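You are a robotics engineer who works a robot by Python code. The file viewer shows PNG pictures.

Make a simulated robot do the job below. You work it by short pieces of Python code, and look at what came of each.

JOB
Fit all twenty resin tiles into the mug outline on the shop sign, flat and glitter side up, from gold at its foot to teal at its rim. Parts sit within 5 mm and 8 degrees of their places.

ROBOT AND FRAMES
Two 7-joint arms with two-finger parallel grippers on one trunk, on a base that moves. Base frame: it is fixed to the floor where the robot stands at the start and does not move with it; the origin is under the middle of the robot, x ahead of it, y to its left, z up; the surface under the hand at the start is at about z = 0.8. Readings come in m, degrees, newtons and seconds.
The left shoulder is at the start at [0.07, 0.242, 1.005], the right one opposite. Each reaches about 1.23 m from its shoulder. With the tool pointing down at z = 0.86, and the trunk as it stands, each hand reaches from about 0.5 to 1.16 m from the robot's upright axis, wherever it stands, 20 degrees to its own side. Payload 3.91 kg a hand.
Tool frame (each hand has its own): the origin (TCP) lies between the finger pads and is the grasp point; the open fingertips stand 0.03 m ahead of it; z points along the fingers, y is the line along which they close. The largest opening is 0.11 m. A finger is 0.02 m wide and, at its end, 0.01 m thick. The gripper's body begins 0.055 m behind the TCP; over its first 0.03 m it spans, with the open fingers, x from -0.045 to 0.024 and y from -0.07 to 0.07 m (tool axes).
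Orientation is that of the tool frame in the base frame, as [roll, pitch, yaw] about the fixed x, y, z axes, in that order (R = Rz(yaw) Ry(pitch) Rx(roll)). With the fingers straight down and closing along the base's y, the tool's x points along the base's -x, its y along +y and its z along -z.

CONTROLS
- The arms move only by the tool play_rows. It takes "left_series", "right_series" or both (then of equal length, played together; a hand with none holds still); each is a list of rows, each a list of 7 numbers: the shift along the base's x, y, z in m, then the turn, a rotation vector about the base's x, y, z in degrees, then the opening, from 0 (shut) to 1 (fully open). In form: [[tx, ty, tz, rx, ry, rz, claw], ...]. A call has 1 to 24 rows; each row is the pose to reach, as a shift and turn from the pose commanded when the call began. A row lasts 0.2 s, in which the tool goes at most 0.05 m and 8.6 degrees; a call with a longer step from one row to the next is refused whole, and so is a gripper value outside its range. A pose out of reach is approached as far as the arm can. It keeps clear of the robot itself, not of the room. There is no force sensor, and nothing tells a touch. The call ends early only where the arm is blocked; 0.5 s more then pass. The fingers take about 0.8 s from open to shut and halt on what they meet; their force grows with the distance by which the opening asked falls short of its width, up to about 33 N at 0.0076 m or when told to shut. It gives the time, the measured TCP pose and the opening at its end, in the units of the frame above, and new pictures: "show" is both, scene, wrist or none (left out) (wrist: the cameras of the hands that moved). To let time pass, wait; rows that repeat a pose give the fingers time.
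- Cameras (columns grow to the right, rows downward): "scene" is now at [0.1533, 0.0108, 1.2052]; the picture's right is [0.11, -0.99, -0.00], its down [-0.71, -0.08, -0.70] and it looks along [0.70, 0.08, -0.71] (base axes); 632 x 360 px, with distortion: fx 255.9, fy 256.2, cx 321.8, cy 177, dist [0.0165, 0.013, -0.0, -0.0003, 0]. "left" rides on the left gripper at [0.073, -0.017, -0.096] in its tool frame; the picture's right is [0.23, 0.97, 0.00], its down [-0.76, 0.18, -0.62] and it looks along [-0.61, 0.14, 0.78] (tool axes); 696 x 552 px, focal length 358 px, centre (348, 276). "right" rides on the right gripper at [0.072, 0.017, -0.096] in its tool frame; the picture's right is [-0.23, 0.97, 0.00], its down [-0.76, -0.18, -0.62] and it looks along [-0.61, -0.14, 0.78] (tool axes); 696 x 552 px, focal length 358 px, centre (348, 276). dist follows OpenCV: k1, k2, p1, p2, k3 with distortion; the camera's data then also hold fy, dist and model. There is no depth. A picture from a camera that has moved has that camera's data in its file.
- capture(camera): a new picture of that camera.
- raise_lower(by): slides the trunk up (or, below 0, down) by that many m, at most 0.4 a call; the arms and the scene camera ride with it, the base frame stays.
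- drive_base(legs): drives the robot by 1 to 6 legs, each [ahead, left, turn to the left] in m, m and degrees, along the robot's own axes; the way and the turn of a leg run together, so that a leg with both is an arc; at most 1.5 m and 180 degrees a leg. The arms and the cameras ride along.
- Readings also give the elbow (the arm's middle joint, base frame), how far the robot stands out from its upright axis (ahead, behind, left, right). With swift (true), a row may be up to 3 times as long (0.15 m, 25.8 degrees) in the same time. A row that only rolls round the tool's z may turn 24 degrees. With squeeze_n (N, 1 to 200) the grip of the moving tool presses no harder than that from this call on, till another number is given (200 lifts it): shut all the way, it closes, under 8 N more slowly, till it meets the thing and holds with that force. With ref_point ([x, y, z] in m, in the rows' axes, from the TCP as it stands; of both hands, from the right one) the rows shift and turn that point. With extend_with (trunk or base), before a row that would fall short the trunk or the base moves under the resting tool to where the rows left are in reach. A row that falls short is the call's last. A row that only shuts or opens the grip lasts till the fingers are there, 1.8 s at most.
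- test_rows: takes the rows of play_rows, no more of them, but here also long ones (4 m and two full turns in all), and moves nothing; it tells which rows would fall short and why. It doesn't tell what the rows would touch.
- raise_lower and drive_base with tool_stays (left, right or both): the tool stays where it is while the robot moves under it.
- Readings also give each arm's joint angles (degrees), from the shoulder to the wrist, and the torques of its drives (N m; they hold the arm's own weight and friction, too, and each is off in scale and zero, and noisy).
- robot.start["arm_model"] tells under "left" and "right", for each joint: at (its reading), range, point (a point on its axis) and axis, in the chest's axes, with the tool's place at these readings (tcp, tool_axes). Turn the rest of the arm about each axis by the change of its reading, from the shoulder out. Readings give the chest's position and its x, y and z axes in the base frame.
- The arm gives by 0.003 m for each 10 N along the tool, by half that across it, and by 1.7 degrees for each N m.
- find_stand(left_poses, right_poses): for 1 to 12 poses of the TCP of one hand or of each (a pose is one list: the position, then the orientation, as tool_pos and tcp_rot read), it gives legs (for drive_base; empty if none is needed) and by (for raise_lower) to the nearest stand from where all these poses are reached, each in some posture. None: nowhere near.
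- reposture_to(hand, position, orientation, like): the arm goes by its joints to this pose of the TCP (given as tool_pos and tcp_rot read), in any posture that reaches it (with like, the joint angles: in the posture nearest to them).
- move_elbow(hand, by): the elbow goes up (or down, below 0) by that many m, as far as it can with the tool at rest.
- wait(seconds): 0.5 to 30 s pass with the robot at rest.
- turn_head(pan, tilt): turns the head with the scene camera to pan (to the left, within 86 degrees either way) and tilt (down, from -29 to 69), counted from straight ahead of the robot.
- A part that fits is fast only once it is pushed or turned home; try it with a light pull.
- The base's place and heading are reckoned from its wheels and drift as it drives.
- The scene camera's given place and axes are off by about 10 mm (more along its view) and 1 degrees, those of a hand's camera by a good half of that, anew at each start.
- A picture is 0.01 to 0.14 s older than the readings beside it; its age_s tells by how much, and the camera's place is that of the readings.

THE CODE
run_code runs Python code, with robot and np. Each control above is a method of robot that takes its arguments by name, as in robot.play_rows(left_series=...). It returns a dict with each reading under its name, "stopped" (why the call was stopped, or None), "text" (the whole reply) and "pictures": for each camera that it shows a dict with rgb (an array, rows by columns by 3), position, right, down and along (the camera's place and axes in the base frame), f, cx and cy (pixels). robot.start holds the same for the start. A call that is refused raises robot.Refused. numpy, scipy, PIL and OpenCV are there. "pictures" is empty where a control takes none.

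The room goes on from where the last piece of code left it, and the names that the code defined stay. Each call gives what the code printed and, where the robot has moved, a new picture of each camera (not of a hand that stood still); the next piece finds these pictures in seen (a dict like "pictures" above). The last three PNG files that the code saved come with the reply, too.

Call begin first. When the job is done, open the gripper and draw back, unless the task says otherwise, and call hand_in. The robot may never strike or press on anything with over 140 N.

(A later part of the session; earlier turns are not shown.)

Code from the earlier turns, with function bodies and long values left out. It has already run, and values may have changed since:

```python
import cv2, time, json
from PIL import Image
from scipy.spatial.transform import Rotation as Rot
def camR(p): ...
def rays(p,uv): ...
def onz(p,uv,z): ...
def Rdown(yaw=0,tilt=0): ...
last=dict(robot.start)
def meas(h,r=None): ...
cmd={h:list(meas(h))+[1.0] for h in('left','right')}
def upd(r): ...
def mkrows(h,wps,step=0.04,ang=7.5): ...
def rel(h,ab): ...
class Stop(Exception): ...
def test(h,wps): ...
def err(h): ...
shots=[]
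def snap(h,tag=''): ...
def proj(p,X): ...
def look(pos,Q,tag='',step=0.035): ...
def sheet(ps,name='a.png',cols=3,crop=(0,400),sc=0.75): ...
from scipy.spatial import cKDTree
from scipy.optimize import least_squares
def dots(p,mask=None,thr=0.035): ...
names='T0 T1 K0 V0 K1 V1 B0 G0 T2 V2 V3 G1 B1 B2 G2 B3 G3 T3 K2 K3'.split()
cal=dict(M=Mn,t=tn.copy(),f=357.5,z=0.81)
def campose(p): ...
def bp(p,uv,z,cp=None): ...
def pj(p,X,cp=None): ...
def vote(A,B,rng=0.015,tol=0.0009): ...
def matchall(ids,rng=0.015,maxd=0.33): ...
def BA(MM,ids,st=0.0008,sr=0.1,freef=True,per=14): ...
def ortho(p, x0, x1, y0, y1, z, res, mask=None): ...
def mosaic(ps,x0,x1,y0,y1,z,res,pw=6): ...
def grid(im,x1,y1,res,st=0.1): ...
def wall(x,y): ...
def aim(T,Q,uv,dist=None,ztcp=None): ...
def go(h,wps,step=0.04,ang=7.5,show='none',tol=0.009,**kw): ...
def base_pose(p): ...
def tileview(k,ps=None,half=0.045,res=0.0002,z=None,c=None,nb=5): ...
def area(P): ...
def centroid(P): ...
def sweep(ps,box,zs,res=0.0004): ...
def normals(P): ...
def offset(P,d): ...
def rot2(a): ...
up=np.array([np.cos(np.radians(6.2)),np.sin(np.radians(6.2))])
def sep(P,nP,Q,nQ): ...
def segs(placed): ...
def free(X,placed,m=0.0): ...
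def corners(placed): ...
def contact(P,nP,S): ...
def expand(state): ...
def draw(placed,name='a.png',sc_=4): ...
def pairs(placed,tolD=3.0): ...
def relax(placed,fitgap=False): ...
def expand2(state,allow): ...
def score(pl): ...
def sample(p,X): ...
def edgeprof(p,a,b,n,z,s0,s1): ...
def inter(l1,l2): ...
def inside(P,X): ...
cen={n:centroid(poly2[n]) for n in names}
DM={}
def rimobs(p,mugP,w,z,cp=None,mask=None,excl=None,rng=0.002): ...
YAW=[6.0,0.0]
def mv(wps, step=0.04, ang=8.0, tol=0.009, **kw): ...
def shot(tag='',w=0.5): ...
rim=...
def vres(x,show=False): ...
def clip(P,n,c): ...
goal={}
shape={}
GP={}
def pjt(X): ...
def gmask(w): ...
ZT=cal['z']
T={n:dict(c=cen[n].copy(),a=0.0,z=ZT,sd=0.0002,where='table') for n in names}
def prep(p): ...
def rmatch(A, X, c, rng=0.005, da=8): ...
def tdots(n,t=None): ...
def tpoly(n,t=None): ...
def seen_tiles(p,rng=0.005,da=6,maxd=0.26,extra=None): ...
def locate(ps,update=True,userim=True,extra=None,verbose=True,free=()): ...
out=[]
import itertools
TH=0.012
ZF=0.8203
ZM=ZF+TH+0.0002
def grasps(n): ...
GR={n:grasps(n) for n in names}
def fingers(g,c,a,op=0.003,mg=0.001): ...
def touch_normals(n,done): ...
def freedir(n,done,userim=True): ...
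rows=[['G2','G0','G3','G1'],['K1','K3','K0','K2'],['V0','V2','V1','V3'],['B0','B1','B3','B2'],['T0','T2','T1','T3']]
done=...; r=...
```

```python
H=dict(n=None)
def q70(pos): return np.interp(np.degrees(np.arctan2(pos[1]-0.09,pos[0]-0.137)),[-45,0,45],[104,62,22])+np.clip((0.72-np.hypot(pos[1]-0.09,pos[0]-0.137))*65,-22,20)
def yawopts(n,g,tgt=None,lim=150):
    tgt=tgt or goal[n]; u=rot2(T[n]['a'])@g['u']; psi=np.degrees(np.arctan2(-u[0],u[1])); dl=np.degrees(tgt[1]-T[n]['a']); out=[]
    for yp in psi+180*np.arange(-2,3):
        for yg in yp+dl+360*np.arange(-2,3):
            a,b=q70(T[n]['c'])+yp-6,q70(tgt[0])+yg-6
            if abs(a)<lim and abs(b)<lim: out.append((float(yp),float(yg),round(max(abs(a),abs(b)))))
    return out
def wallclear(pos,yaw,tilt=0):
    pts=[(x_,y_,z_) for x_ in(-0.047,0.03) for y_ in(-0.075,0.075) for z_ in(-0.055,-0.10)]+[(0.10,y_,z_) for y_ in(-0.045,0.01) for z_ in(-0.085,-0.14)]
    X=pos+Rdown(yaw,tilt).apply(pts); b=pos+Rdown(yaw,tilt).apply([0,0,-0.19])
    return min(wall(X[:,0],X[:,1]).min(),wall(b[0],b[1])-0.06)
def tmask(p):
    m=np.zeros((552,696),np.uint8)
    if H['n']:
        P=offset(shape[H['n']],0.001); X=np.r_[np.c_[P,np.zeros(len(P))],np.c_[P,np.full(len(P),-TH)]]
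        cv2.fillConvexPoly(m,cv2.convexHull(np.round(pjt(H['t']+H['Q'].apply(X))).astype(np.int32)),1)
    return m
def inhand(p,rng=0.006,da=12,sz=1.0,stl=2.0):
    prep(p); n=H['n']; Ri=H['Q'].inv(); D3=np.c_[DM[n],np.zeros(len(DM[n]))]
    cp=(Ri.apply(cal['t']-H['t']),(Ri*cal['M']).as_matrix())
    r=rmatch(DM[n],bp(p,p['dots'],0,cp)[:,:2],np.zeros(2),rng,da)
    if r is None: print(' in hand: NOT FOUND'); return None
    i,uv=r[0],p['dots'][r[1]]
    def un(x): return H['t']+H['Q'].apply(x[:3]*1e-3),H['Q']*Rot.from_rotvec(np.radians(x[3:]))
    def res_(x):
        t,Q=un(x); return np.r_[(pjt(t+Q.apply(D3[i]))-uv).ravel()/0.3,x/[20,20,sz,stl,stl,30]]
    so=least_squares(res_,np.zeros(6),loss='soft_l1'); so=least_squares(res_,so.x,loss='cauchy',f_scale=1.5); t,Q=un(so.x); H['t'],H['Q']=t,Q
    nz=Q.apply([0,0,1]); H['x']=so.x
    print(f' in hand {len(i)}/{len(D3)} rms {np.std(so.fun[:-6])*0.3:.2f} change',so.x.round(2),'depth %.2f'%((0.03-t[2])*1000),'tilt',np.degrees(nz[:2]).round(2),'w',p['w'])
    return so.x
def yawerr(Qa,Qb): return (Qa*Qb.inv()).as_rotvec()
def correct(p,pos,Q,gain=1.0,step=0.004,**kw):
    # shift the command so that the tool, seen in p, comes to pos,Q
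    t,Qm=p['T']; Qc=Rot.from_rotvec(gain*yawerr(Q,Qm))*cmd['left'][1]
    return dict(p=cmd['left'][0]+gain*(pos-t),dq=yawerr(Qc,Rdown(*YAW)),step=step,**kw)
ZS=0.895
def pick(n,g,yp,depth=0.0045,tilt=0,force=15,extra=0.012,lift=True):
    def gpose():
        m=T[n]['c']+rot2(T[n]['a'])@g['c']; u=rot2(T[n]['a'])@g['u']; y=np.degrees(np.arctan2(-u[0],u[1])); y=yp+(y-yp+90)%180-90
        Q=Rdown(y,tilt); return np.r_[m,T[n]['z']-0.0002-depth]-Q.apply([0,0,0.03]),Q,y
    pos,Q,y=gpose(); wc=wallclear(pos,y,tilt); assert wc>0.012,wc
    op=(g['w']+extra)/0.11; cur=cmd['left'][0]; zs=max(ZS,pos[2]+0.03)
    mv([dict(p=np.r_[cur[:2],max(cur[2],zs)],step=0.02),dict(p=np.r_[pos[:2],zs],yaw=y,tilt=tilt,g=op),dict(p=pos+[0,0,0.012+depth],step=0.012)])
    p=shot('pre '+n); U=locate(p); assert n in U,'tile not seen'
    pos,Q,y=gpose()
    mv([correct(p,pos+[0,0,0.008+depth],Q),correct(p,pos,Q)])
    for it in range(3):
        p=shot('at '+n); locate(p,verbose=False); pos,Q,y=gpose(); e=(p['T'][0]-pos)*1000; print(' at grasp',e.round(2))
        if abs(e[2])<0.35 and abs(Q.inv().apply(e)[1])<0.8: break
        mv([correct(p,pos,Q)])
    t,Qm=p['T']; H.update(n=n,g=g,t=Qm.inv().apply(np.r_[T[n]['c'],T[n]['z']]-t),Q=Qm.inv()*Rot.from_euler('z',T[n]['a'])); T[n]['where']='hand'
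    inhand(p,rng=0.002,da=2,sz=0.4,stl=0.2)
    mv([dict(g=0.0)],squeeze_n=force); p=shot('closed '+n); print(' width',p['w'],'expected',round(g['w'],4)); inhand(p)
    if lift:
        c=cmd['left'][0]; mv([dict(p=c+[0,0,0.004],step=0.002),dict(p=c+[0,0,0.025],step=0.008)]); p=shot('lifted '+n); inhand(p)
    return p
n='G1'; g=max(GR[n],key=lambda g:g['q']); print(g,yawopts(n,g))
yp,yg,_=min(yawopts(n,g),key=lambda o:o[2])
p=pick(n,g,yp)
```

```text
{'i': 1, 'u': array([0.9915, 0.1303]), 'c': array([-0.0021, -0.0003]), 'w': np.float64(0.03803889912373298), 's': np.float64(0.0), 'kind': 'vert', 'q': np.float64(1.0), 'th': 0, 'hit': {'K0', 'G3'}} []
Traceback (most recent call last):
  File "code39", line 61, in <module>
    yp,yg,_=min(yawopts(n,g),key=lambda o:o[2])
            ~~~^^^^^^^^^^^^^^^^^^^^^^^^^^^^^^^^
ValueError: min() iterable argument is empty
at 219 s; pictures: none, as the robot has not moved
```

```python
print([(round(p['q'][6]-(p.get('yaw',6)-6)),round(q70(p['tp']))) for p in shots[39:59]+shots[68:81]])
ORDER='G1 G3 G0 G2 K1 K3 K0 K2 V0 V2 V1 V3 B0 B1 B3 B2 T0 T2 T1 T3'.split()
def options(n,done,lim=155,show=3):
    out=[]
    for g in GR[n]:
        for yp,yg,m in yawopts(n,g,lim=lim):
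            pos=np.r_[T[n]['c']+rot2(T[n]['a'])@g['c'],0.838]; wc=wallclear(pos,yp)
            Fs=fingers(g,T[n]['c'],T[n]['a'],op=0.008)
            if any(sep(Fp,normals(Fp),tpoly(m_),normals(tpoly(m_)))<0.002 for Fp in Fs for m_ in names if m_!=n and T[m_]['where']=='table'): continue
            fr=not(g['hit']&set(done)); out.append((g['q']+0.35*fr-0.3*(m>135)-2*(wc<0.012),g,yp,yg,m,wc,fr))
    out.sort(key=lambda o:-o[0]); sh=set()
    for o in out:
        if (o[1]['i'],round(o[2]),round(o[3])) in sh or len(sh)>=show: continue
        sh.add((o[1]['i'],round(o[2]),round(o[3]))); print(f"  {n} edge {o[1]['i']} {o[1]['kind']} q {o[1]['q']:.2f} s {o[1]['s']} w {o[1]['w']*1000:.0f} yaw {o[2]:.0f}->{o[3]:.0f} q7 {o[4]} wall {o[5]*1000:.0f} free {o[6]}")
    return out
for k,n in enumerate(ORDER): print(n,round(wall(*T[n]['c'])*1000)); options(n,ORDER[:k])
```

```text
[(56, 60), (44, 49), (30, 37), (20, 29), (51, 55), (58, 62), (63, 67), (65, 70), (73, 76), (84, 86), (80, 81), (67, 69), (62, 63), (75, 75), (91, 91), (104, 104), (107, 106), (101, 100), (87, 86), (74, 75), (41, 44), (39, 43), (36, 41), (27, 32), (25, 31), (37, 41), (40, 44), (27, 33), (35, 39), (36, 40), (32, 37), (41, 44), (35, 40)]
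G1 277
  G1 edge 0 vert q 0.41 s 0.0 w 48 yaw 41->-84 q7 116 wall 197 free True
  G1 edge 0 vert q 0.41 s 0.0 w 48 yaw -139->96 q7 137 wall 189 free True
  G1 edge 2 slant q 0.11 s -4.0 w 50 yaw -158->78 q7 118 wall 174 free True
G3 445
  G3 edge 2 vert q 0.94 s 2.0 w 37 yaw -126->89 q7 126 wall 369 free True
  G3 edge 2 vert q 0.94 s 2.0 w 37 yaw 54->-91 q7 134 wall 357 free True
  G3 edge 3 vert q 0.82 s -6.0 w 34 yaw -193->23 q7 113 wall 340 free False
G0 134
  G0 edge 0 vert q 0.73 s 9.0 w 41 yaw -93->96 q7 129 wall 56 free True
  G0 edge 0 vert q 0.73 s 9.0 w 41 yaw 87->-84 q7 141 wall 53 free True
  G0 edge 1 vert q 0.74 s -8.0 w 45 yaw -167->23 q7 113 wall 25 free False
G2 383
  G2 edge 1 vert q 0.91 s 3.0 w 52 yaw -97->-84 q7 56 wall 303 free True
  G2 edge 0 vert q 0.91 s 3.0 w 48 yaw -154->-140 q7 113 wall 288 free False
  G2 edge 0 vert q 0.91 s 3.0 w 48 yaw 26->40 q7 111 wall 316 free False
K1 75
  K1 edge 0 slant q -0.29 s 14.0 w 49 yaw -20->15 q7 40 wall 13 free True
  K1 edge 0 vert q 0.79 s -7.0 w 54 yaw -200->-165 q7 146 wall -39 free True
  K1 edge 2 vert q 0.46 s 10.0 w 56 yaw -42->-7 q7 19 wall -21 free True
K3 448
  K3 edge 3 vert q 0.97 s 1.0 w 46 yaw -97->-95 q7 64 wall 371 free False
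  K3 edge 2 slant q 0.73 s 0.0 w 55 yaw -13->-11 q7 86 wall 379 free False
  K3 edge 4 slant q 0.73 s 0.0 w 55 yaw -9->-7 q7 89 wall 383 free False
K0 54
  K0 edge 5 vert q 1.00 s 0.0 w 54 yaw 53->-11 q7 93 wall -36 free False
  K0 edge 0 slant q 0.80 s 0.0 w 37 yaw -27->-91 q7 54 wall -27 free False
  K0 edge 3 slant q 0.80 s 0.0 w 37 yaw -25->-89 q7 52 wall -26 free False
K2 492
  K2 edge 2 vert q 0.94 s -2.0 w 51 yaw -159->-2 q7 59 wall 390 free False
  K2 edge 5 vert q 0.85 s -5.0 w 61 yaw -116->42 q7 82 wall 420 free False
  K2 edge 2 vert q 0.94 s -2.0 w 51 yaw 21->-182 q7 141 wall 425 free False
V0 62
  V0 edge 4 vert q 0.82 s -6.0 w 59 yaw 12->1 q7 58 wall -4 free True
  V0 edge 4 vert q 0.82 s -6.0 w 59 yaw -168->-179 q7 154 wall -45 free True
  V0 edge 2 slant q 0.52 s 1.0 w 60 yaw 3->-8 q7 49 wall 1 free True
V2 241
  V2 edge 7 vert q 1.00 s 0.0 w 53 yaw -13->85 q7 116 wall 173 free False
  V2 edge 1 vert q 0.97 s -1.0 w 57 yaw -87->11 q7 41 wall 161 free False
  V2 edge 7 vert q 1.00 s 0.0 w 53 yaw -193->-95 q7 136 wall 133 free False
V1 93
  V1 edge 4 vert q 1.00 s 0.0 w 63 yaw 40->-89 q7 101 wall 13 free False
  V1 edge 2 vert q 1.00 s 0.0 w 63 yaw -114->117 q7 152 wall 12 free False
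  V1 edge 1 vert q 0.46 s -8.0 w 51 yaw -10->-140 q7 104 wall 20 free False
V3 226
  V3 edge 4 vert q 0.91 s 1.0 w 51 yaw -138->40 q7 79 wall 141 free False
  V3 edge 4 vert q 0.91 s 1.0 w 51 yaw 42->-140 q7 105 wall 145 free False
  V3 edge 2 vert q 0.85 s 5.0 w 40 yaw -91->87 q7 125 wall 146 free False
B0 64
  B0 edge 1 vert q 1.00 s 0.0 w 50 yaw -40->-104 q7 80 wall -28 free False
  B0 edge 2 vert q 1.00 s 0.0 w 48 yaw -91->-156 q7 131 wall -9 free False
  B0 edge 2 vert q 1.00 s 0.0 w 48 yaw 89->24 q7 150 wall -11 free False
B1 271
  B1 edge 0 vert q 0.70 s -10.0 w 39 yaw -200->24 q7 120 wall 169 free False
  B1 edge 0 vert q 0.70 s -10.0 w 39 yaw -20->-156 q7 128 wall 203 free False
  B1 edge 1 vert q 0.97 s -1.0 w 68 yaw -104->120 q7 147 wall 194 free False
B3 448
  B3 edge 2 vert q 1.00 s 0.0 w 60 yaw -161->-63 q7 92 wall 348 free False
  B3 edge 6 vert q 0.91 s -3.0 w 56 yaw -196->-98 q7 127 wall 341 free False
  B3 edge 6 vert q 0.91 s -3.0 w 56 yaw -16->82 q7 114 wall 378 free False
B2 347
  B2 edge 0 vert q 0.87 s -4.0 w 56 yaw -49->-168 q7 131 wall 262 free False
  B2 edge 1 vert q 0.77 s -7.0 w 44 yaw 66->-54 q7 135 wall 249 free False
  B2 edge 3 vert q 0.67 s 11.0 w 46 yaw -154->87 q7 124 wall 241 free False
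T0 75
  T0 edge 2 vert q 0.82 s -6.0 w 43 yaw 72->-63 q7 94 wall -8 free False
  T0 edge 4 slant q 0.57 s 4.0 w 41 yaw -39->-174 q7 151 wall -10 free True
  T0 edge 2 vert q 0.82 s -6.0 w 43 yaw -108->117 q7 140 wall -1 free False
T2 185
  T2 edge 0 vert q 0.79 s -7.0 w 41 yaw -79->96 q7 123 wall 103 free False
  T2 edge 1 slant q 0.79 s 0.0 w 51 yaw -169->6 q7 98 wall 84 free False
  T2 edge 4 slant q 0.73 s 2.0 w 51 yaw -167->8 q7 97 wall 86 free False
T1 89
  T1 edge 0 vert q 0.75 s -8.0 w 36 yaw -9->-84 q7 53 wall 18 free False
  T1 edge 2 slant q 0.35 s -1.0 w 36 yaw -23->-98 q7 67 wall 13 free False
  T1 edge 3 vert q 0.97 s 1.0 w 46 yaw 56->-19 q7 86 wall 4 free False
T3 493
  T3 edge 4 vert q 1.00 s 0.0 w 49 yaw -218->-54 q7 124 wall 394 free False
  T3 edge 2 vert q 0.85 s -5.0 w 52 yaw -183->-19 q7 89 wall 392 free False
  T3 edge 3 slant q 0.08 s 11.0 w 62 yaw -139->25 q7 60 wall 396 free False
at 219 s; pictures: none, as the robot has not moved
```

```python
n='G1'; g=max(GR[n],key=lambda g:g['q'])
p=pick(n,g,-82.5)
def view(p,name='a.png',box=(150,60,550,360),k=3,over=True,gain=1.3):
    x0,y0,x1,y1=box; im=cv2.resize(np.clip(p['rgb'][y0:y1,x0:x1]*gain,0,255).astype(np.uint8),None,fx=k,fy=k,interpolation=cv2.INTER_CUBIC)
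    f=lambda uv:[np.round(((uv-[x0,y0]+.5)*k-.5)*16).astype(np.int32)]
    if over and H['n']:
        P=shape[H['n']]; cv2.polylines(im,f(pjt(H['t']+H['Q'].apply(np.c_[P,np.zeros(len(P))]))),True,(0,255,0),1,cv2.LINE_AA,4)
    if name: Image.fromarray(im).save(name)
    return im
view(p);
```

```text
view [(97, [0.2, -0.5, 0.1], 0)] {'G1': (30, [-0.0, 0.0, -0.1]), 'G2': (26, [-0.0, 0.0, -0.0])}
 at grasp [ 0.7   0.06 -0.81]
 at grasp [0.91 0.08 0.28]
 at grasp [-0.33  0.16 -0.02]
 in hand 29/30 rms 0.11 change [-0.    0.01  0.02 -0.04  0.07 -0.01] depth 4.74 tilt [-0.17  0.08] w 0.0504
 width 0.0381 expected 0.038
 in hand 29/30 rms 0.11 change [-0.04 -0.12  0.18 -0.2  -0.09 -0.29] depth 4.91 tilt [0.03 0.02] w 0.0381
 in hand 29/30 rms 0.13 change [ 0.    0.02  0.03  0.04  0.16 -0.02] depth 4.94 tilt [-0.03  0.17] w 0.0381
at 231 s; pictures: scene, left, a.png
```

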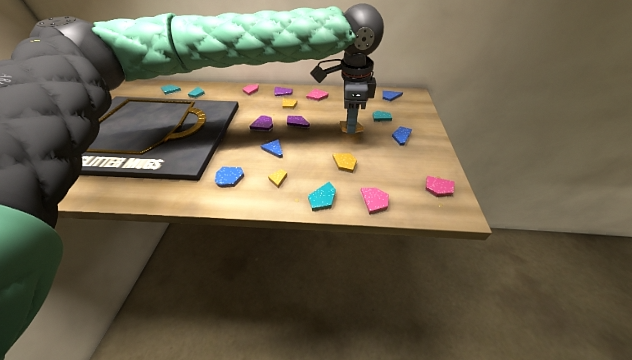

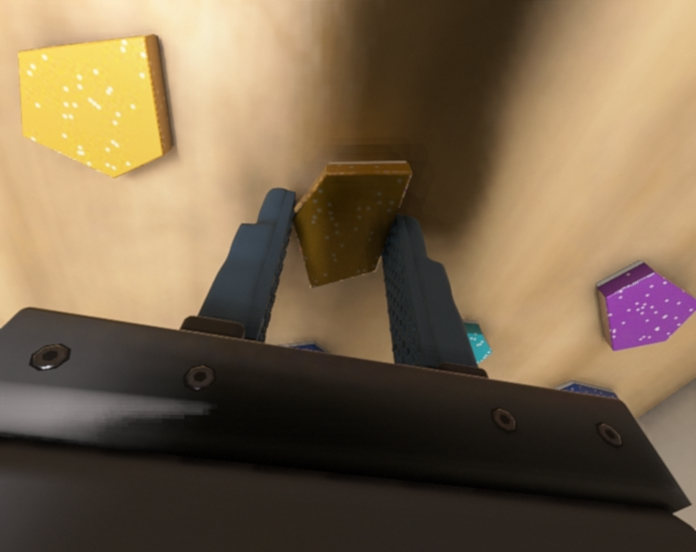

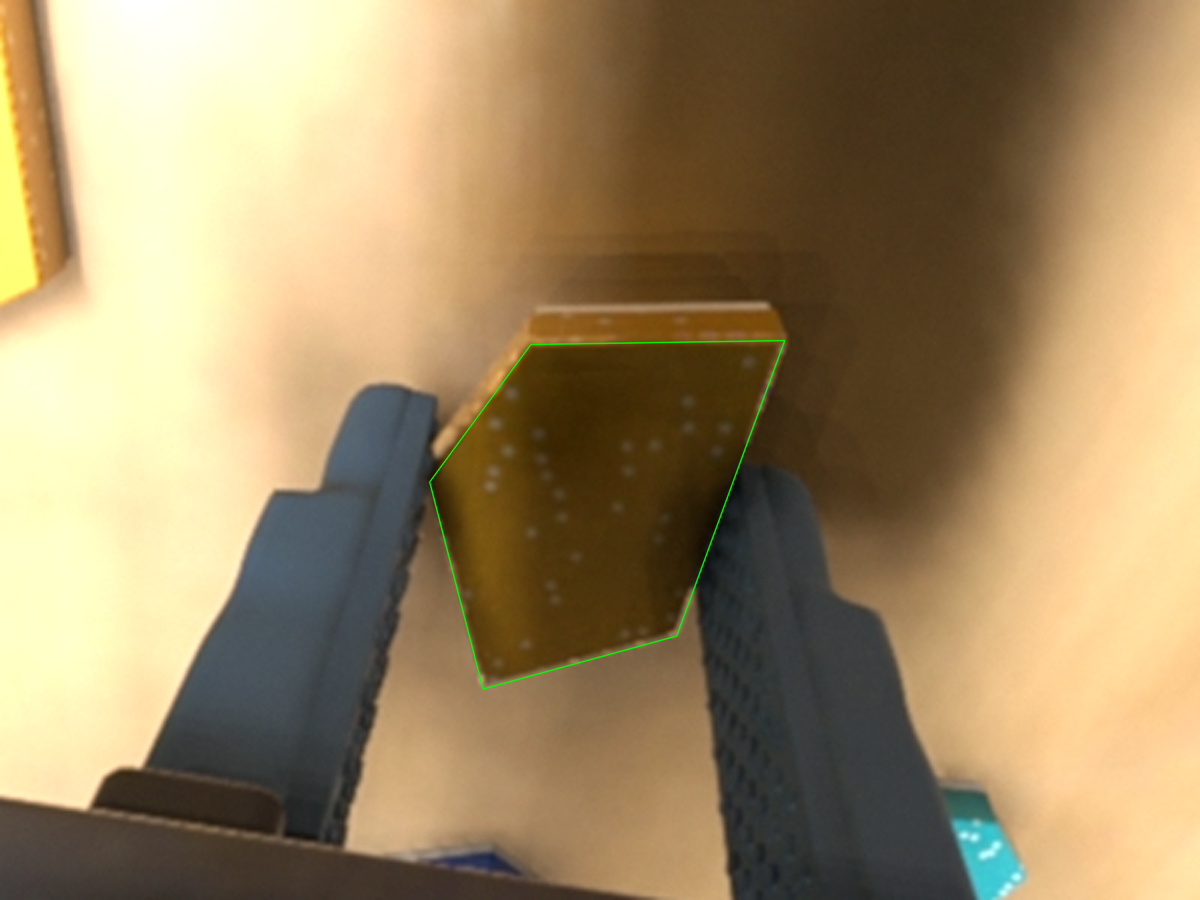

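```python
def toolfor(c,a,z,yh):
    Q=Rot.from_euler('z',a)*H['Q'].inv(); pos=np.r_[c,z]-Q.apply(H['t'])
    y=np.degrees(np.arctan2(*(Q.apply([0,1,0])[[0,1]]*[-1,1]))); y=yh+(y-yh+180)%360-180
    return pos,Q,y
def tile_now(p):
    t,Q=p['T']; X=t+Q.apply(H['t']); Qt=Q*H['Q']; ex=Qt.apply([1,0,0]); return X,np.arctan2(ex[1],ex[0]),np.degrees(Qt.apply([0,0,1])[:2])
def wrap(a): return (a+np.pi)%(2*np.pi)-np.pi
def obs(tag,verbose=False):
    p=shot(tag); inhand(p,rng=0.004,da=6,sz=0.3,stl=0.6) if verbose else quiet(inhand,p,rng=0.004,da=6,sz=0.3,stl=0.6); locate(p,extra=tmask(p),verbose=verbose); return p
import io,contextlib
def quiet(f,*a,**k):
    b=io.StringIO()
    with contextlib.redirect_stdout(b): r=f(*a,**k)
    if r is None or abs(r).max()>0.6: print(b.getvalue(),end='')
    return r
def servo(c,a,z,tol=0.3,tolz=0.4,its=5,p=None,tag='servo'):
    for it in range(its+1):
        p=p or obs(tag); X,an,tl_=tile_now(p); e=(X-np.r_[c,z])*1000; ea=np.degrees(wrap(an-a))
        print(f' {tag}: err',e.round(2),'ang %.2f'%ea,'tilt',tl_.round(1),'sd',p['sd'].round(2))
        if (np.linalg.norm(e[:2])<tol and abs(e[2])<tolz and abs(ea)<0.35) or it==its: return p
        pos,Q,y=toolfor(c,a,z,YAW[0]); mv([correct(p,pos,Q,gain=0.85 if np.abs(e).max()<1 else 1,step=0.002)]); p=None
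def release(p,zrest,where,op=0.007):
    n=H['n']; X,an,_=tile_now(p); w=p['w']
    mv([dict(g=min(1,(w+op)/0.11),n=2)]); T[n].update(c=X[:2].copy(),a=an,z=zrest,sd=0.003,where=where); H['n']=None
    c=cmd['left'][0]; mv([dict(p=c+[0,0,0.004],step=0.002),dict(p=c+[0,0,0.022],step=0.008),dict(g=1.0)])
    p=shot('released '+n); U=locate(p,update=False,free=(n,))
    if n in U: locate(p,verbose=False)
    else: print(' NOT SEEN after release')
    return p
def todown(c,a,yh,z,hover,tilt=0):
    pos,Q,y=toolfor(c,a,z+hover,yh); cur=cmd['left'][0]; zs=max(ZS,pos[2])
    mv([dict(p=np.r_[cur[:2],max(cur[2],zs)],step=0.015),dict(p=np.r_[pos[:2],zs],yaw=y,tilt=tilt,dq=yawerr(Q,Rdown(y,tilt)),step=0.03),dict(p=pos,step=0.01)])
c0=T['G1']['c'].copy(); a0=T['G1']['a']-np.pi/2
todown(c0,a0,-172,ZT+0.005,0.004); p=obs('h',True)
p=servo(c0,a0,ZT+0.005,p=p)
p=release(p,ZT,'table')
```

```text
in hand 30/30 rms 0.18 change [-0.01 -0.01 -0.    0.05  0.11 -0.01] depth 4.94 tilt [-0.09  0.27] w 0.0381
 view [(103, [-0.2, -0.0, -0.5], 0)] {'B1': (26, [0.0, 0.0, -0.2])}
 servo: err [ 0.54 -1.72  3.03] ang -0.01 tilt [0.1 0. ] sd [0.23 0.28 0.28]
 servo: err [-0.96  1.55  0.02] ang 0.06 tilt [ 0.2 -0. ] sd [0.24 0.3  0.27]
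 servo: err [ 0.41 -0.9  -0.18] ang 0.04 tilt [-0.3 -0.1] sd [0.24 0.29 0.3 ]
 servo: err [ 1.11  0.45 -0.04] ang -0.03 tilt [ 0.3 -0.1] sd [0.24 0.3  0.3 ]
 servo: err [-0.34  0.43 -0.35] ang 0.14 tilt [ 0.2 -0.2] sd [0.27 0.32 0.28]
 servo: err [-0.78  0.06  0.21] ang 0.06 tilt [-0.3  0.2] sd [0.24 0.29 0.26]
 view [(109, [0.1, 0.1, -0.2], 0)] {'B1': (29, [-0.2, -0.0, -0.0]), 'G1': (30, [-0.4, -0.0, -0.6, -0.5, -0.1, 0.6]), 'G2': (12, [0.2, 0.0, -0.1]), 'T2': (7, [-0.0, -0.0, -0.1])}
at 245 s; pictures: scene, left
```

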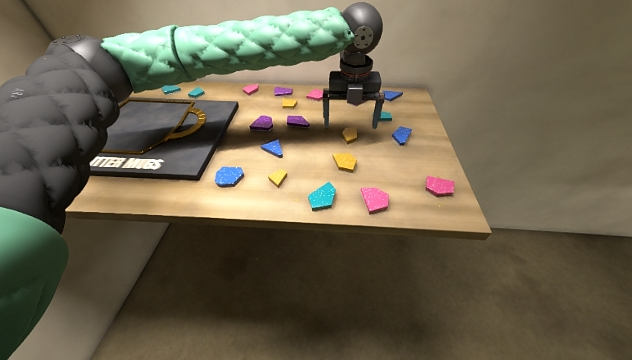

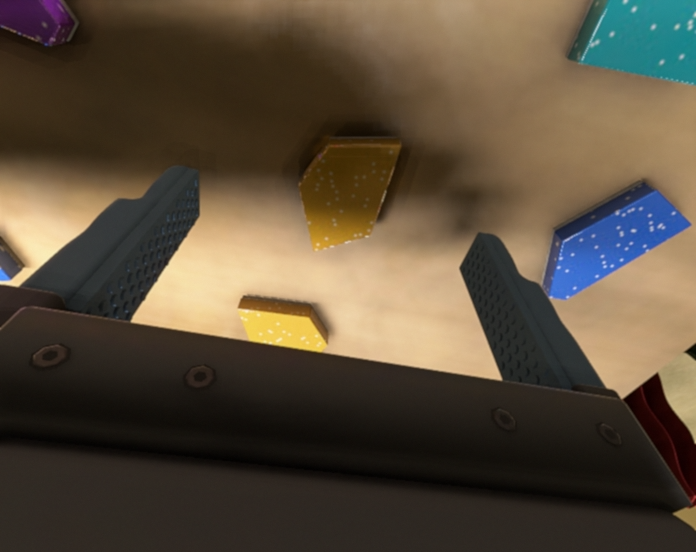

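```python
c0=cmd['left'][0].copy(); Qc=cmd['left'][1]
def rec(tag,w=0.5):
    p=shot('x',w); locate(p,update=False,verbose=False); shots.pop()
    print(tag,'cmd',((cmd['left'][0]-c0)*1000).round(2),'act',((p['T'][0]-c0)*1000).round(2),'err',((p['T'][0]-cmd['left'][0])*1000).round(2),np.degrees(yawerr(p['T'][1],cmd['left'][1])).round(2),last['clock'],last['chest position'])
rec('start',0); rec('wait'); rec('wait',2)
for d in [(0,0,0),(0,0,0),(0.3,0,0),(0.6,0,0),(0.9,0,0),(1.2,0,0),(1.2,0.3,0),(1.2,0.6,0),(1.2,0.9,0),(0.9,0.9,0),(0.6,0.6,0),(0.3,0.3,0),(0,0,0)]:
    mv([dict(p=c0+np.array(d)*1e-3)]); rec('step',0); rec('  wait')
```

```text
start cmd [0. 0. 0.] act [-0.26 -0.87 -0.4 ] err [-0.26 -0.87 -0.4 ] [0.2  0.32 0.19] 244.5 [0.0765, -0.1514, 1.0252]
wait cmd [0. 0. 0.] act [-0.25 -0.86 -0.4 ] err [-0.25 -0.86 -0.4 ] [0.2  0.32 0.19] 245.0 [0.0765, -0.1514, 1.0252]
wait cmd [0. 0. 0.] act [-0.25 -0.89 -0.42] err [-0.25 -0.89 -0.42] [0.2  0.32 0.19] 247.0 [0.0765, -0.1514, 1.0252]
step cmd [0. 0. 0.] act [-0.25 -0.86 -0.41] err [-0.25 -0.86 -0.41] [0.2  0.32 0.18] 247.3 [0.0765, -0.1514, 1.0252]
  wait cmd [0. 0. 0.] act [-0.24 -0.86 -0.39] err [-0.24 -0.86 -0.39] [0.2  0.32 0.19] 247.8 [0.0765, -0.1514, 1.0252]
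step cmd [0. 0. 0.] act [-0.25 -0.88 -0.41] err [-0.25 -0.88 -0.41] [0.2  0.32 0.18] 248.1 [0.0765, -0.1514, 1.0252]
  wait cmd [0. 0. 0.] act [-0.25 -0.85 -0.4 ] err [-0.25 -0.85 -0.4 ] [0.19 0.32 0.19] 248.6 [0.0765, -0.1514, 1.0252]
step cmd [0.3 0.  0. ] act [-0.25 -0.84 -0.39] err [-0.55 -0.84 -0.39] [0.2  0.32 0.19] 248.9 [0.0765, -0.1514, 1.0252]
  wait cmd [0.3 0.  0. ] act [-0.25 -0.86 -0.39] err [-0.55 -0.86 -0.39] [0.2  0.32 0.19] 249.4 [0.0765, -0.1514, 1.0252]
step cmd [0.6 0.  0. ] act [ 0.69 -0.81  0.23] err [ 0.09 -0.81  0.23] [0.25 0.4  0.19] 250.1 [0.0765, -0.1514, 1.0252]
  wait cmd [0.6 0.  0. ] act [ 0.5  -0.81 -0.18] err [-0.1  -0.81 -0.18] [0.25 0.41 0.18] 250.6 [0.0765, -0.1514, 1.0252]
step cmd [0.9 0.  0. ] act [ 0.49 -0.8  -0.18] err [-0.41 -0.8  -0.18] [0.25 0.41 0.18] 250.8 [0.0765, -0.1514, 1.0252]
  wait cmd [0.9 0.  0. ] act [ 0.5  -0.78 -0.18] err [-0.4  -0.78 -0.18] [0.25 0.4  0.18] 251.3 [0.0765, -0.1514, 1.0252]
step cmd [1.2 0.  0. ] act [ 1.22 -0.68  0.36] err [ 0.02 -0.68  0.36] [0.25 0.38 0.18] 252.0 [0.0765, -0.1514, 1.0252]
  wait cmd [1.2 0.  0. ] act [ 1.02 -0.72 -0.07] err [-0.18 -0.72 -0.07] [0.25 0.38 0.18] 252.5 [0.0765, -0.1514, 1.0252]
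step cmd [1.2 0.3 0. ] act [1.53 0.63 0.62] err [0.33 0.33 0.62] [0.25 0.29 0.27] 252.9 [0.0765, -0.1514, 1.0252]
  wait cmd [1.2 0.3 0. ] act [1.48 0.48 0.62] err [0.28 0.18 0.62] [0.25 0.29 0.27] 253.4 [0.0765, -0.1514, 1.0252]
step cmd [1.2 0.6 0. ] act [1.43 0.48 0.59] err [ 0.23 -0.12  0.59] [0.25 0.28 0.27] 253.7 [0.0765, -0.1514, 1.0252]
  wait cmd [1.2 0.6 0. ] act [ 1.11  0.26 -0.29] err [-0.09 -0.34 -0.29] [0.26 0.35 0.27] 254.2 [0.0765, -0.1513, 1.0252]
step cmd [1.2 0.9 0. ] act [ 1.12  0.29 -0.23] err [-0.08 -0.61 -0.23] [0.25 0.35 0.27] 254.5 [0.0765, -0.1514, 1.0252]
  wait cmd [1.2 0.9 0. ] act [ 1.15  0.29 -0.26] err [-0.05 -0.61 -0.26] [0.26 0.36 0.27] 255.0 [0.0765, -0.1514, 1.0252]
step cmd [0.9 0.9 0. ] act [ 1.01  1.39 -0.62] err [ 0.11  0.49 -0.62] [0.23 0.38 0.14] 255.5 [0.0765, -0.1514, 1.0251]
  wait cmd [0.9 0.9 0. ] act [ 1.    1.31 -0.65] err [ 0.1   0.41 -0.65] [0.23 0.39 0.13] 256.0 [0.0765, -0.1514, 1.0252]
step cmd [0.6 0.6 0. ] act [ 0.99  1.32 -0.65] err [ 0.39  0.72 -0.65] [0.23 0.39 0.13] 256.3 [0.0765, -0.1513, 1.0252]
  wait cmd [0.6 0.6 0. ] act [ 1.01  1.32 -0.63] err [ 0.41  0.72 -0.63] [0.23 0.39 0.12] 256.8 [0.0765, -0.1513, 1.0252]
step cmd [0.3 0.3 0. ] act [-0.04 -0.04 -0.07] err [-0.34 -0.34 -0.07] [0.19 0.48 0.17] 257.3 [0.0765, -0.1514, 1.0252]
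  wait cmd [0.3 0.3 0. ] act [ 0.    0.16 -0.1 ] err [-0.3  -0.14 -0.1 ] [0.19 0.48 0.17] 257.8 [0.0765, -0.1514, 1.0252]
step cmd [0. 0. 0.] act [-0.01  0.15 -0.11] err [-0.01  0.15 -0.11] [0.19 0.48 0.17] 258.1 [0.0765, -0.1514, 1.0252]
  wait cmd [0. 0. 0.] act [ 0.    0.15 -0.09] err [ 0.    0.15 -0.09] [0.19 0.48 0.17] 258.6 [0.0765, -0.1514, 1.0252]
at 259 s; pictures: scene
```

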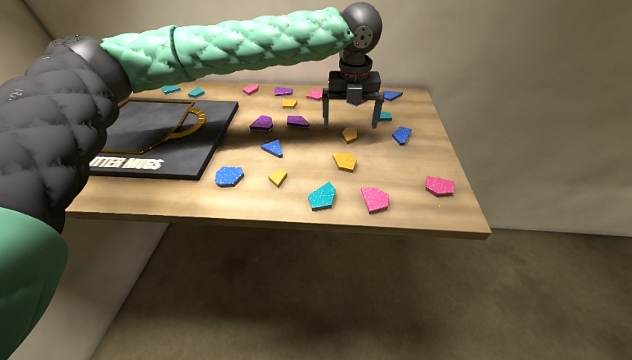

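```python
cmd['left'][1]=Rot.from_rotvec(np.radians([0.22,0.2,0.2]))*cmd['left'][1]
def servo(c,a,z,tol=0.3,tolz=0.5,its=10,p=None,tag='servo',tola=0.35):
    log=[]
    for it in range(its+1):
        p=p or obs(tag); X,an,tl_=tile_now(p); e=(X-np.r_[c,z])*1000; ea=np.degrees(wrap(an-a)); log.append(e.round(1).tolist())
        if (np.linalg.norm(e[:2])<tol*(1+0.07*it) and abs(e[2])<tolz and abs(ea)<tola) or it==its:
            print(f' {tag}:',log,'ang %.2f'%ea,'tilt',tl_.round(1),'sd',p['sd'].round(2)); return p
        pos,Q,y=toolfor(c,a,z,YAW[0]); w=correct(p,pos,Q,gain=0.6,step=0.002)
        b=p['T'][0]-cmd['left'][0]; BI[:]=np.clip(BI+0.4*(b-BI),-0.0012,0.0012); w['p']=pos-BI
        mv([w]); p=None
BI=np.zeros(3)
def done_list(): return [m for m in names if T[m]['where']=='mug']
def gaps(n,P=None):
    P=tpoly(n) if P is None else P; out={'rim':round(float(inside(offset(rim['P'],0.00018),P).min()*1000),1)}
    if out['rim']>4: out={}
    for m in done_list():
        if m!=n:
            Q=tpoly(m); s_=sep(P,normals(P),Q,normals(Q))*1000
            if s_<4: out[m]=round(float(s_),1)
    return out
def status():
    for n in ORDER:
        if T[n]['where']=='mug': print(n,((T[n]['c']-goal[n][0])*1000).round(1),'%.1f deg'%np.degrees(wrap(T[n]['a']-goal[n][1])),gaps(n))
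def held_free(c,a,yh):
    pos,Q,y=toolfor(c,a,ZM,yh); w=last['left_width']; Fs=[]
    for s_ in(1,-1):
        X=pos+Q.apply([(x_,s_*y_,0.03) for x_,y_ in((-.0115,w/2),(.0115,w/2),(.0115,w/2+.015),(-.0115,w/2+.015))]); P=X[:,:2]
        Fs.append(P if area(P)>0 else P[::-1])
    return not any(sep(Fp,normals(Fp),tpoly(m),normals(tpoly(m)))<0 for Fp in Fs for m in done_list())
def insert(yg,tgt=None,off=None,dirn=None,zlow=None):
    n=H['n']; c,a=tgt or goal[n]; dn=done_list(); fr=held_free(c,a,yg); dep=0.03-H['t'][2]
    zl=ZM+(max(0.0008,dep+0.0013-0.007) if fr else dep+0.0013) if zlow is None else zlow
    d,q=freedir(n,dn,userim=True); d=d if dirn is None else dirn
    off=(min(0.004,0.0012/max(q,0.01)) if q>0.1 else 0) if off is None else off
    zh=ZM+(TH if dn else 0.005)+0.003; print(f'{n}: fingers free {fr}, low {1000*(zl-ZM):.1f}, dir {d.round(2)} q {q:.2f} off {off*1000:.1f}')
    BI[:]=0; todown(c+d*off,a,yg,zh,0.002); p=obs('hover '+n,True)
    p=servo(c+d*off,a,zh,tol=0.6 if off>0 else 0.35,tolz=0.9,p=p,tag='hover')
    X,an,_=tile_now(p); print(' gaps at hover',gaps(n,shape[n]@rot2(an).T+X[:2]))
    t0,Q0=H['t'].copy(),H['Q']
    pos,Q,y=toolfor(c+d*off,a,zl+0.0005,YAW[0]); mv([dict(p=np.r_[cmd['left'][0][:2],pos[2]-BI[2]],step=0.002)]); p=obs('low '+n)
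    ch=np.linalg.norm(H['t']-t0)*1000,np.degrees((H['Q']*Q0.inv()).magnitude()); dz=(tile_now(p)[0][2]-zl)*1000
    if ch[0]>0.7 or ch[1]>1.5 or dz>2.2:
        print(' TOUCHED on the way down',ch,dz); mv([dict(p=cmd['left'][0]+[0,0,zh-zl],step=0.003)]); raise Stop('touched')
    p=servo(c,a,zl,p=p,tag='low'); X,an,_=tile_now(p); print(' gaps at release',gaps(n,shape[n]@rot2(an).T+X[:2]))
    p=release(p,ZM,'mug'); status(); return p
def overlay(p,name='a.png',box=(100,20,600,370),k=3,gain=1.4):
    x0,y0,x1,y1=box; im=view(p,None,box,k,gain=gain); f=lambda uv:[np.round(((uv-[x0,y0]+.5)*k-.5)*16).astype(np.int32)]
    for n in done_list():
        P=GP[n]; cv2.polylines(im,f(pj(p,np.c_[P,np.full(len(P),ZM)])),True,(0,255,0),1,cv2.LINE_AA,4)
    Image.fromarray(im).save(name)
o=options('G1',[])[0]
p=pick('G1',o[1],o[2],depth=0.004)
p=insert(o[3]); overlay(p)
```

```text
G1 edge 1 vert q 1.00 s 0.0 w 38 yaw 7->-27 q7 83 wall 218 free True
  G1 edge 0 vert q 0.41 s 0.0 w 48 yaw -50->-84 q7 43 wall 189 free True
  G1 edge 0 vert q 0.41 s 0.0 w 48 yaw -230->96 q7 154 wall 184 free True
 view [(110, [0.2, -0.7, -0.1], 0)] {'B1': (11, [-0.0, 0.0, 0.0]), 'G1': (29, [0.0, -0.0, 0.1]), 'V3': (37, [-0.0, 0.1, 0.0])}
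 at grasp [-0.42  0.23  0.89]
 at grasp [-0.19 -0.59  0.37]
 at grasp [ 0.22  0.25 -0.36]
 in hand 30/30 rms 0.14 change [ 0.   -0.01  0.02  0.06 -0.08  0.01] depth 4.60 tilt [0.36 0.49] w 0.0501
 width 0.0382 expected 0.038
 in hand 30/30 rms 0.15 change [-0.5  -0.17  0.01 -0.42  0.29  0.43] depth 4.60 tilt [-0.02  0.15] w 0.0382
 in hand 30/30 rms 0.16 change [ 0.01 -0.03  0.06 -0.06  0.05  0.03] depth 4.66 tilt [-0.07  0.1 ] w 0.0382
G1: fingers free True, low 0.8, dir [0.82 0.57] q 0.88 off 1.4
 in hand 30/30 rms 0.16 change [-0.02  0.04 -0.01  0.1   0.14  0.04] depth 4.65 tilt [ 0.04 -0.03] w 0.0382
 view [(116, [0.4, -0.3, 0.2], 27)] {}
 hover: [[0.5, -0.4, 2.0], [0.1, 1.2, -0.1], [0.4, -0.2, -1.2], [0.0, 0.5, -0.7]] ang 0.23 tilt [-0.4  0. ] sd [0.2  0.33 0.47]
 gaps at hover {'rim': 2.0}
 low: [[0.1, 1.0, -0.1], [0.0, -0.4, 0.8], [0.3, -0.4, -0.2], [0.3, -0.4, -0.2], [0.3, -0.2, 0.3]] ang 0.04 tilt [0.1 0.1] sd [0.2  0.37 0.47]
 gaps at release {'rim': 0.8}
 view [(125, [0.1, -0.2, 0.1], 28)] {'G1': (30, [0.5, -0.1, -0.3, 0.3, 0.3, -0.4])}
G1 [ 0.9 -0.3] -0.2 deg {'rim': 0.8}
at 291 s; pictures: scene, left, a.png
```

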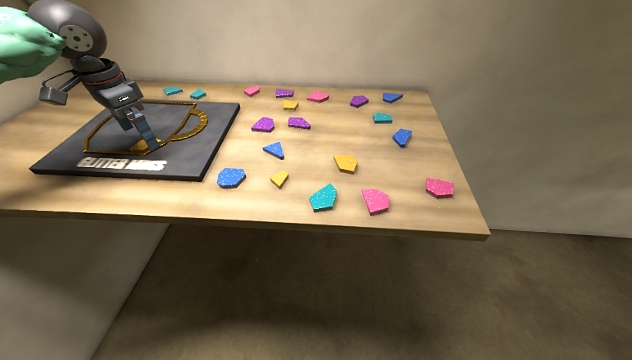

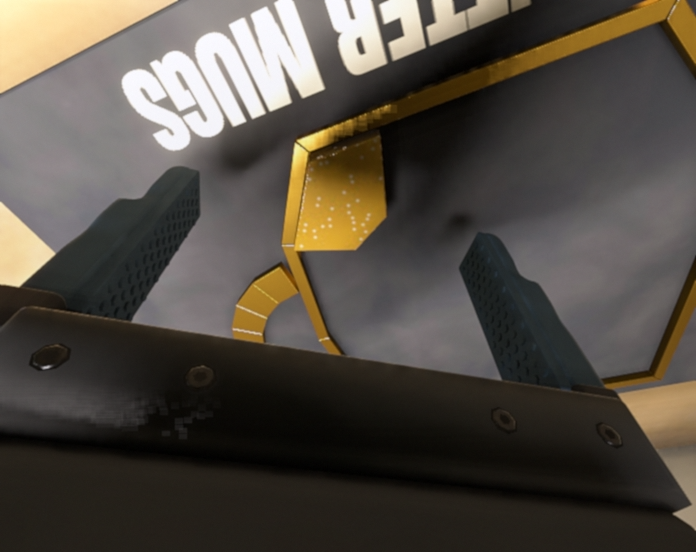

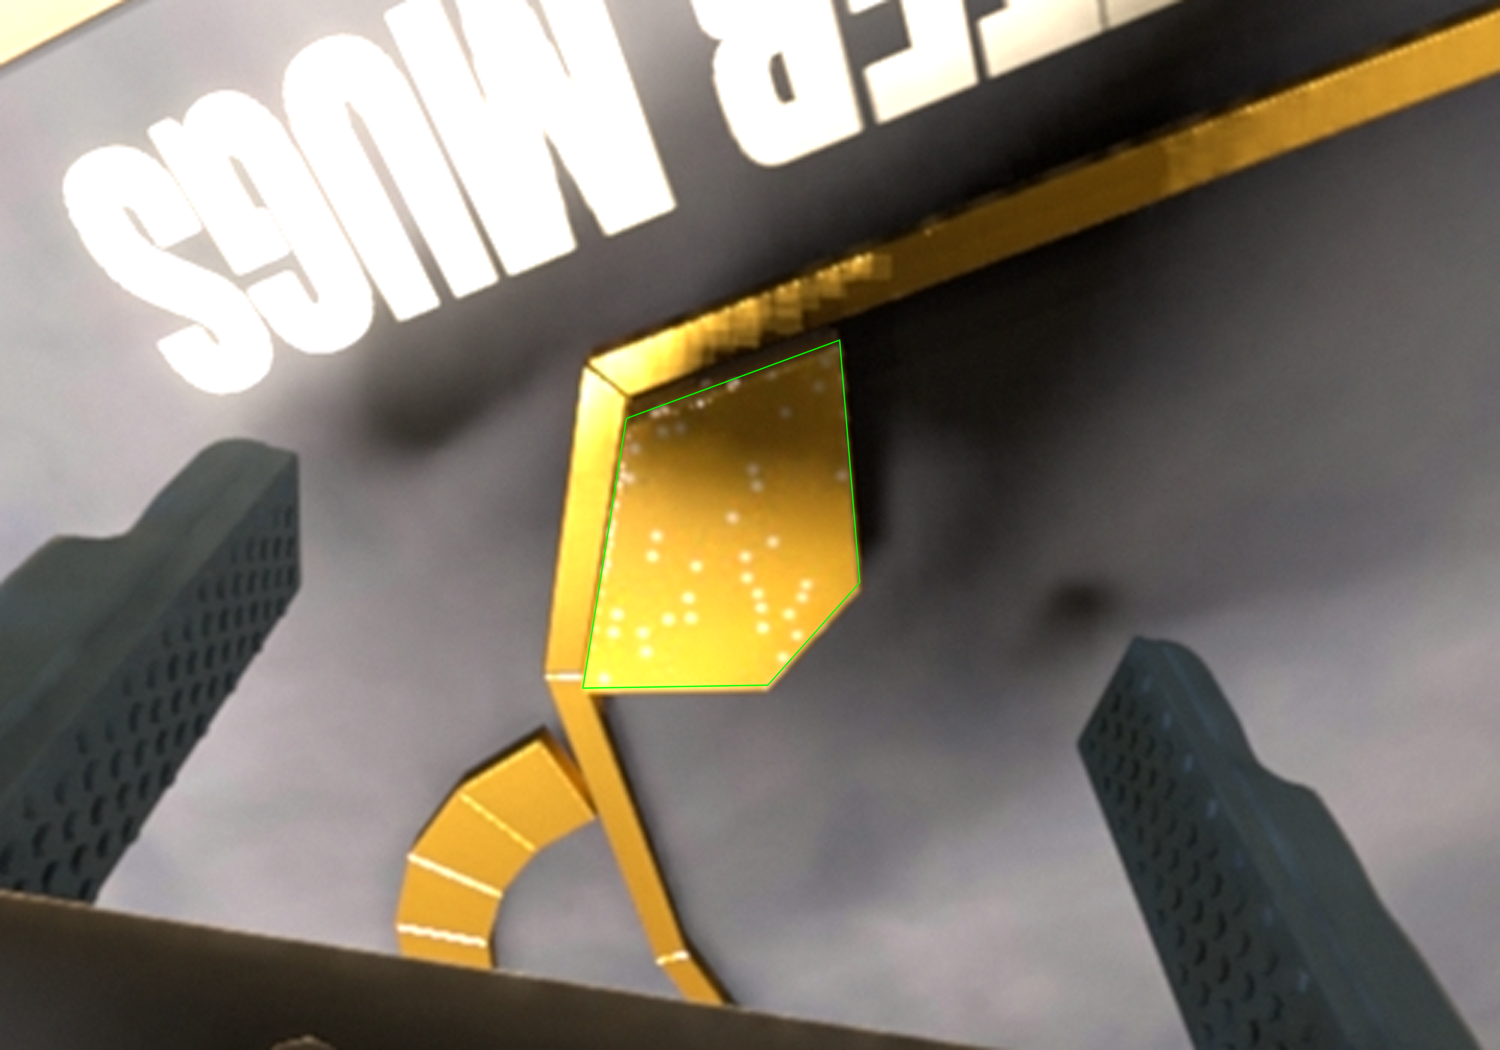

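```python
def survey(c,views=None,sd=0.0009,z=0.905,free=()):
    y0=YAW[0]; ys=views or [y for y in([-160,-70,20,100] if y0<-30 else [100,20,-70,-160])]
    ps=[]
    for y in ys:
        pos=np.r_[c,z]; mv([dict(p=np.r_[cmd['left'][0][:2],max(z,cmd['left'][0][2])]),dict(p=pos,yaw=y,tilt=0,g=1.0)]); ps.append(shot('survey'))
    for n in done_list(): T[n]['sd']=max(sd,T[n]['sd'])
    U=locate(ps,free=free); status(); return ps,U
def elbowfix():
    if last['left_elbow'][2]<1.0:
        upd(robot.move_elbow(hand='left',by=1.06-last['left_elbow'][2])); print('elbow',last['left_elbow'])
ps,U=survey((0.63,0.38),free=('G1',))
def tgt(n,b=0.0003): return goal[n][0]-up*b,goal[n][1]
elbowfix(); o=options('G3',done_list())[0]
p=pick('G3',o[1],o[2],depth=0.004)
p=insert(o[3],tgt('G3')); overlay(p)
```

```text
view [(126, [0.3, -0.0, -0.1], 20), (127, [0.6, 0.3, -0.1], 27), (128, [-1.0, -0.5, -0.6], 11), (129, [1.3, -0.7, 0.1], 1)] {'G1': (104, [-0.1, 0.2, 0.0, 0.5, -0.1, -0.3])}
G1 [ 0.8 -0.1] -0.2 deg {'rim': 1.0}
  G3 edge 2 vert q 0.94 s 2.0 w 37 yaw -126->89 q7 126 wall 369 free True
  G3 edge 2 vert q 0.94 s 2.0 w 37 yaw 54->-91 q7 134 wall 357 free True
  G3 edge 3 vert q 0.82 s -6.0 w 34 yaw -193->23 q7 113 wall 340 free False
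 view [(130, [1.2, -0.5, 0.4], 0)] {'G2': (20, [-0.2, 0.0, -0.1]), 'G3': (15, [0.1, 0.1, 0.1])}
 at grasp [-1.04  0.03 -0.34]
 at grasp [ 0.16  1.25 -0.11]
 in hand 15/15 rms 0.15 change [ 0.07  0.16  0.31 -0.02  0.01 -0.  ] depth 4.63 tilt [0.17 0.41] w 0.0496
 width 0.0372 expected 0.0374
 in hand 15/15 rms 0.13 change [ 0.01  0.34  0.08 -0.37 -0.27 -0.3 ] depth 4.71 tilt [ 0.31 -0.02] w 0.0372
 in hand 15/15 rms 0.14 change [ 0.04  0.04  0.07  0.1  -0.14  0.14] depth 4.78 tilt [ 0.15 -0.08] w 0.0372
G3: fingers free True, low 0.8, dir [0.71 0.71] q 0.77 off 1.5
 in hand 15/15 rms 0.14 change [ 0.    0.05  0.08  0.04  0.16 -0.16] depth 4.86 tilt [0.21 0.07] w 0.0372
 view [(135, [-0.2, 0.3, -0.2], 11)] {'G1': (26, [-0.0, -0.0, -0.0])}
 hover: [[0.2, 0.1, 1.7], [-0.1, 0.9, -0.4], [-0.2, 0.6, 0.3]] ang 0.35 tilt [0.1 0.1] sd [0.16 0.22 0.22]
 gaps at hover {'rim': 1.6, 'G1': 3.2}
 low: [[0.9, 0.4, 0.8], [0.3, 0.0, 0.2], [0.4, -0.2, -0.0], [0.4, -0.2, -0.5], [0.2, 0.5, -0.1], [0.1, 0.4, -0.4], [0.1, 0.4, -0.4]] ang 0.23 tilt [-0.2  0.1] sd [0.15 0.19 0.23]
 gaps at release {'rim': 0.6, 'G1': 1.6}
 view [(145, [-0.5, 0.7, -0.6], 25)] {'G1': (26, [0.2, -0.0, -0.1]), 'G3': (15, [0.4, -0.2, -0.5, 0.2, -0.2, -0.0])}
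G1 [ 0.7 -0.2] -0.3 deg {'rim': 0.8, 'G3': 1.6}
G3 [0.2 0.2] -0.3 deg {'rim': 1.0, 'G1': 1.6}
at 339 s; pictures: scene, left, a.png
```

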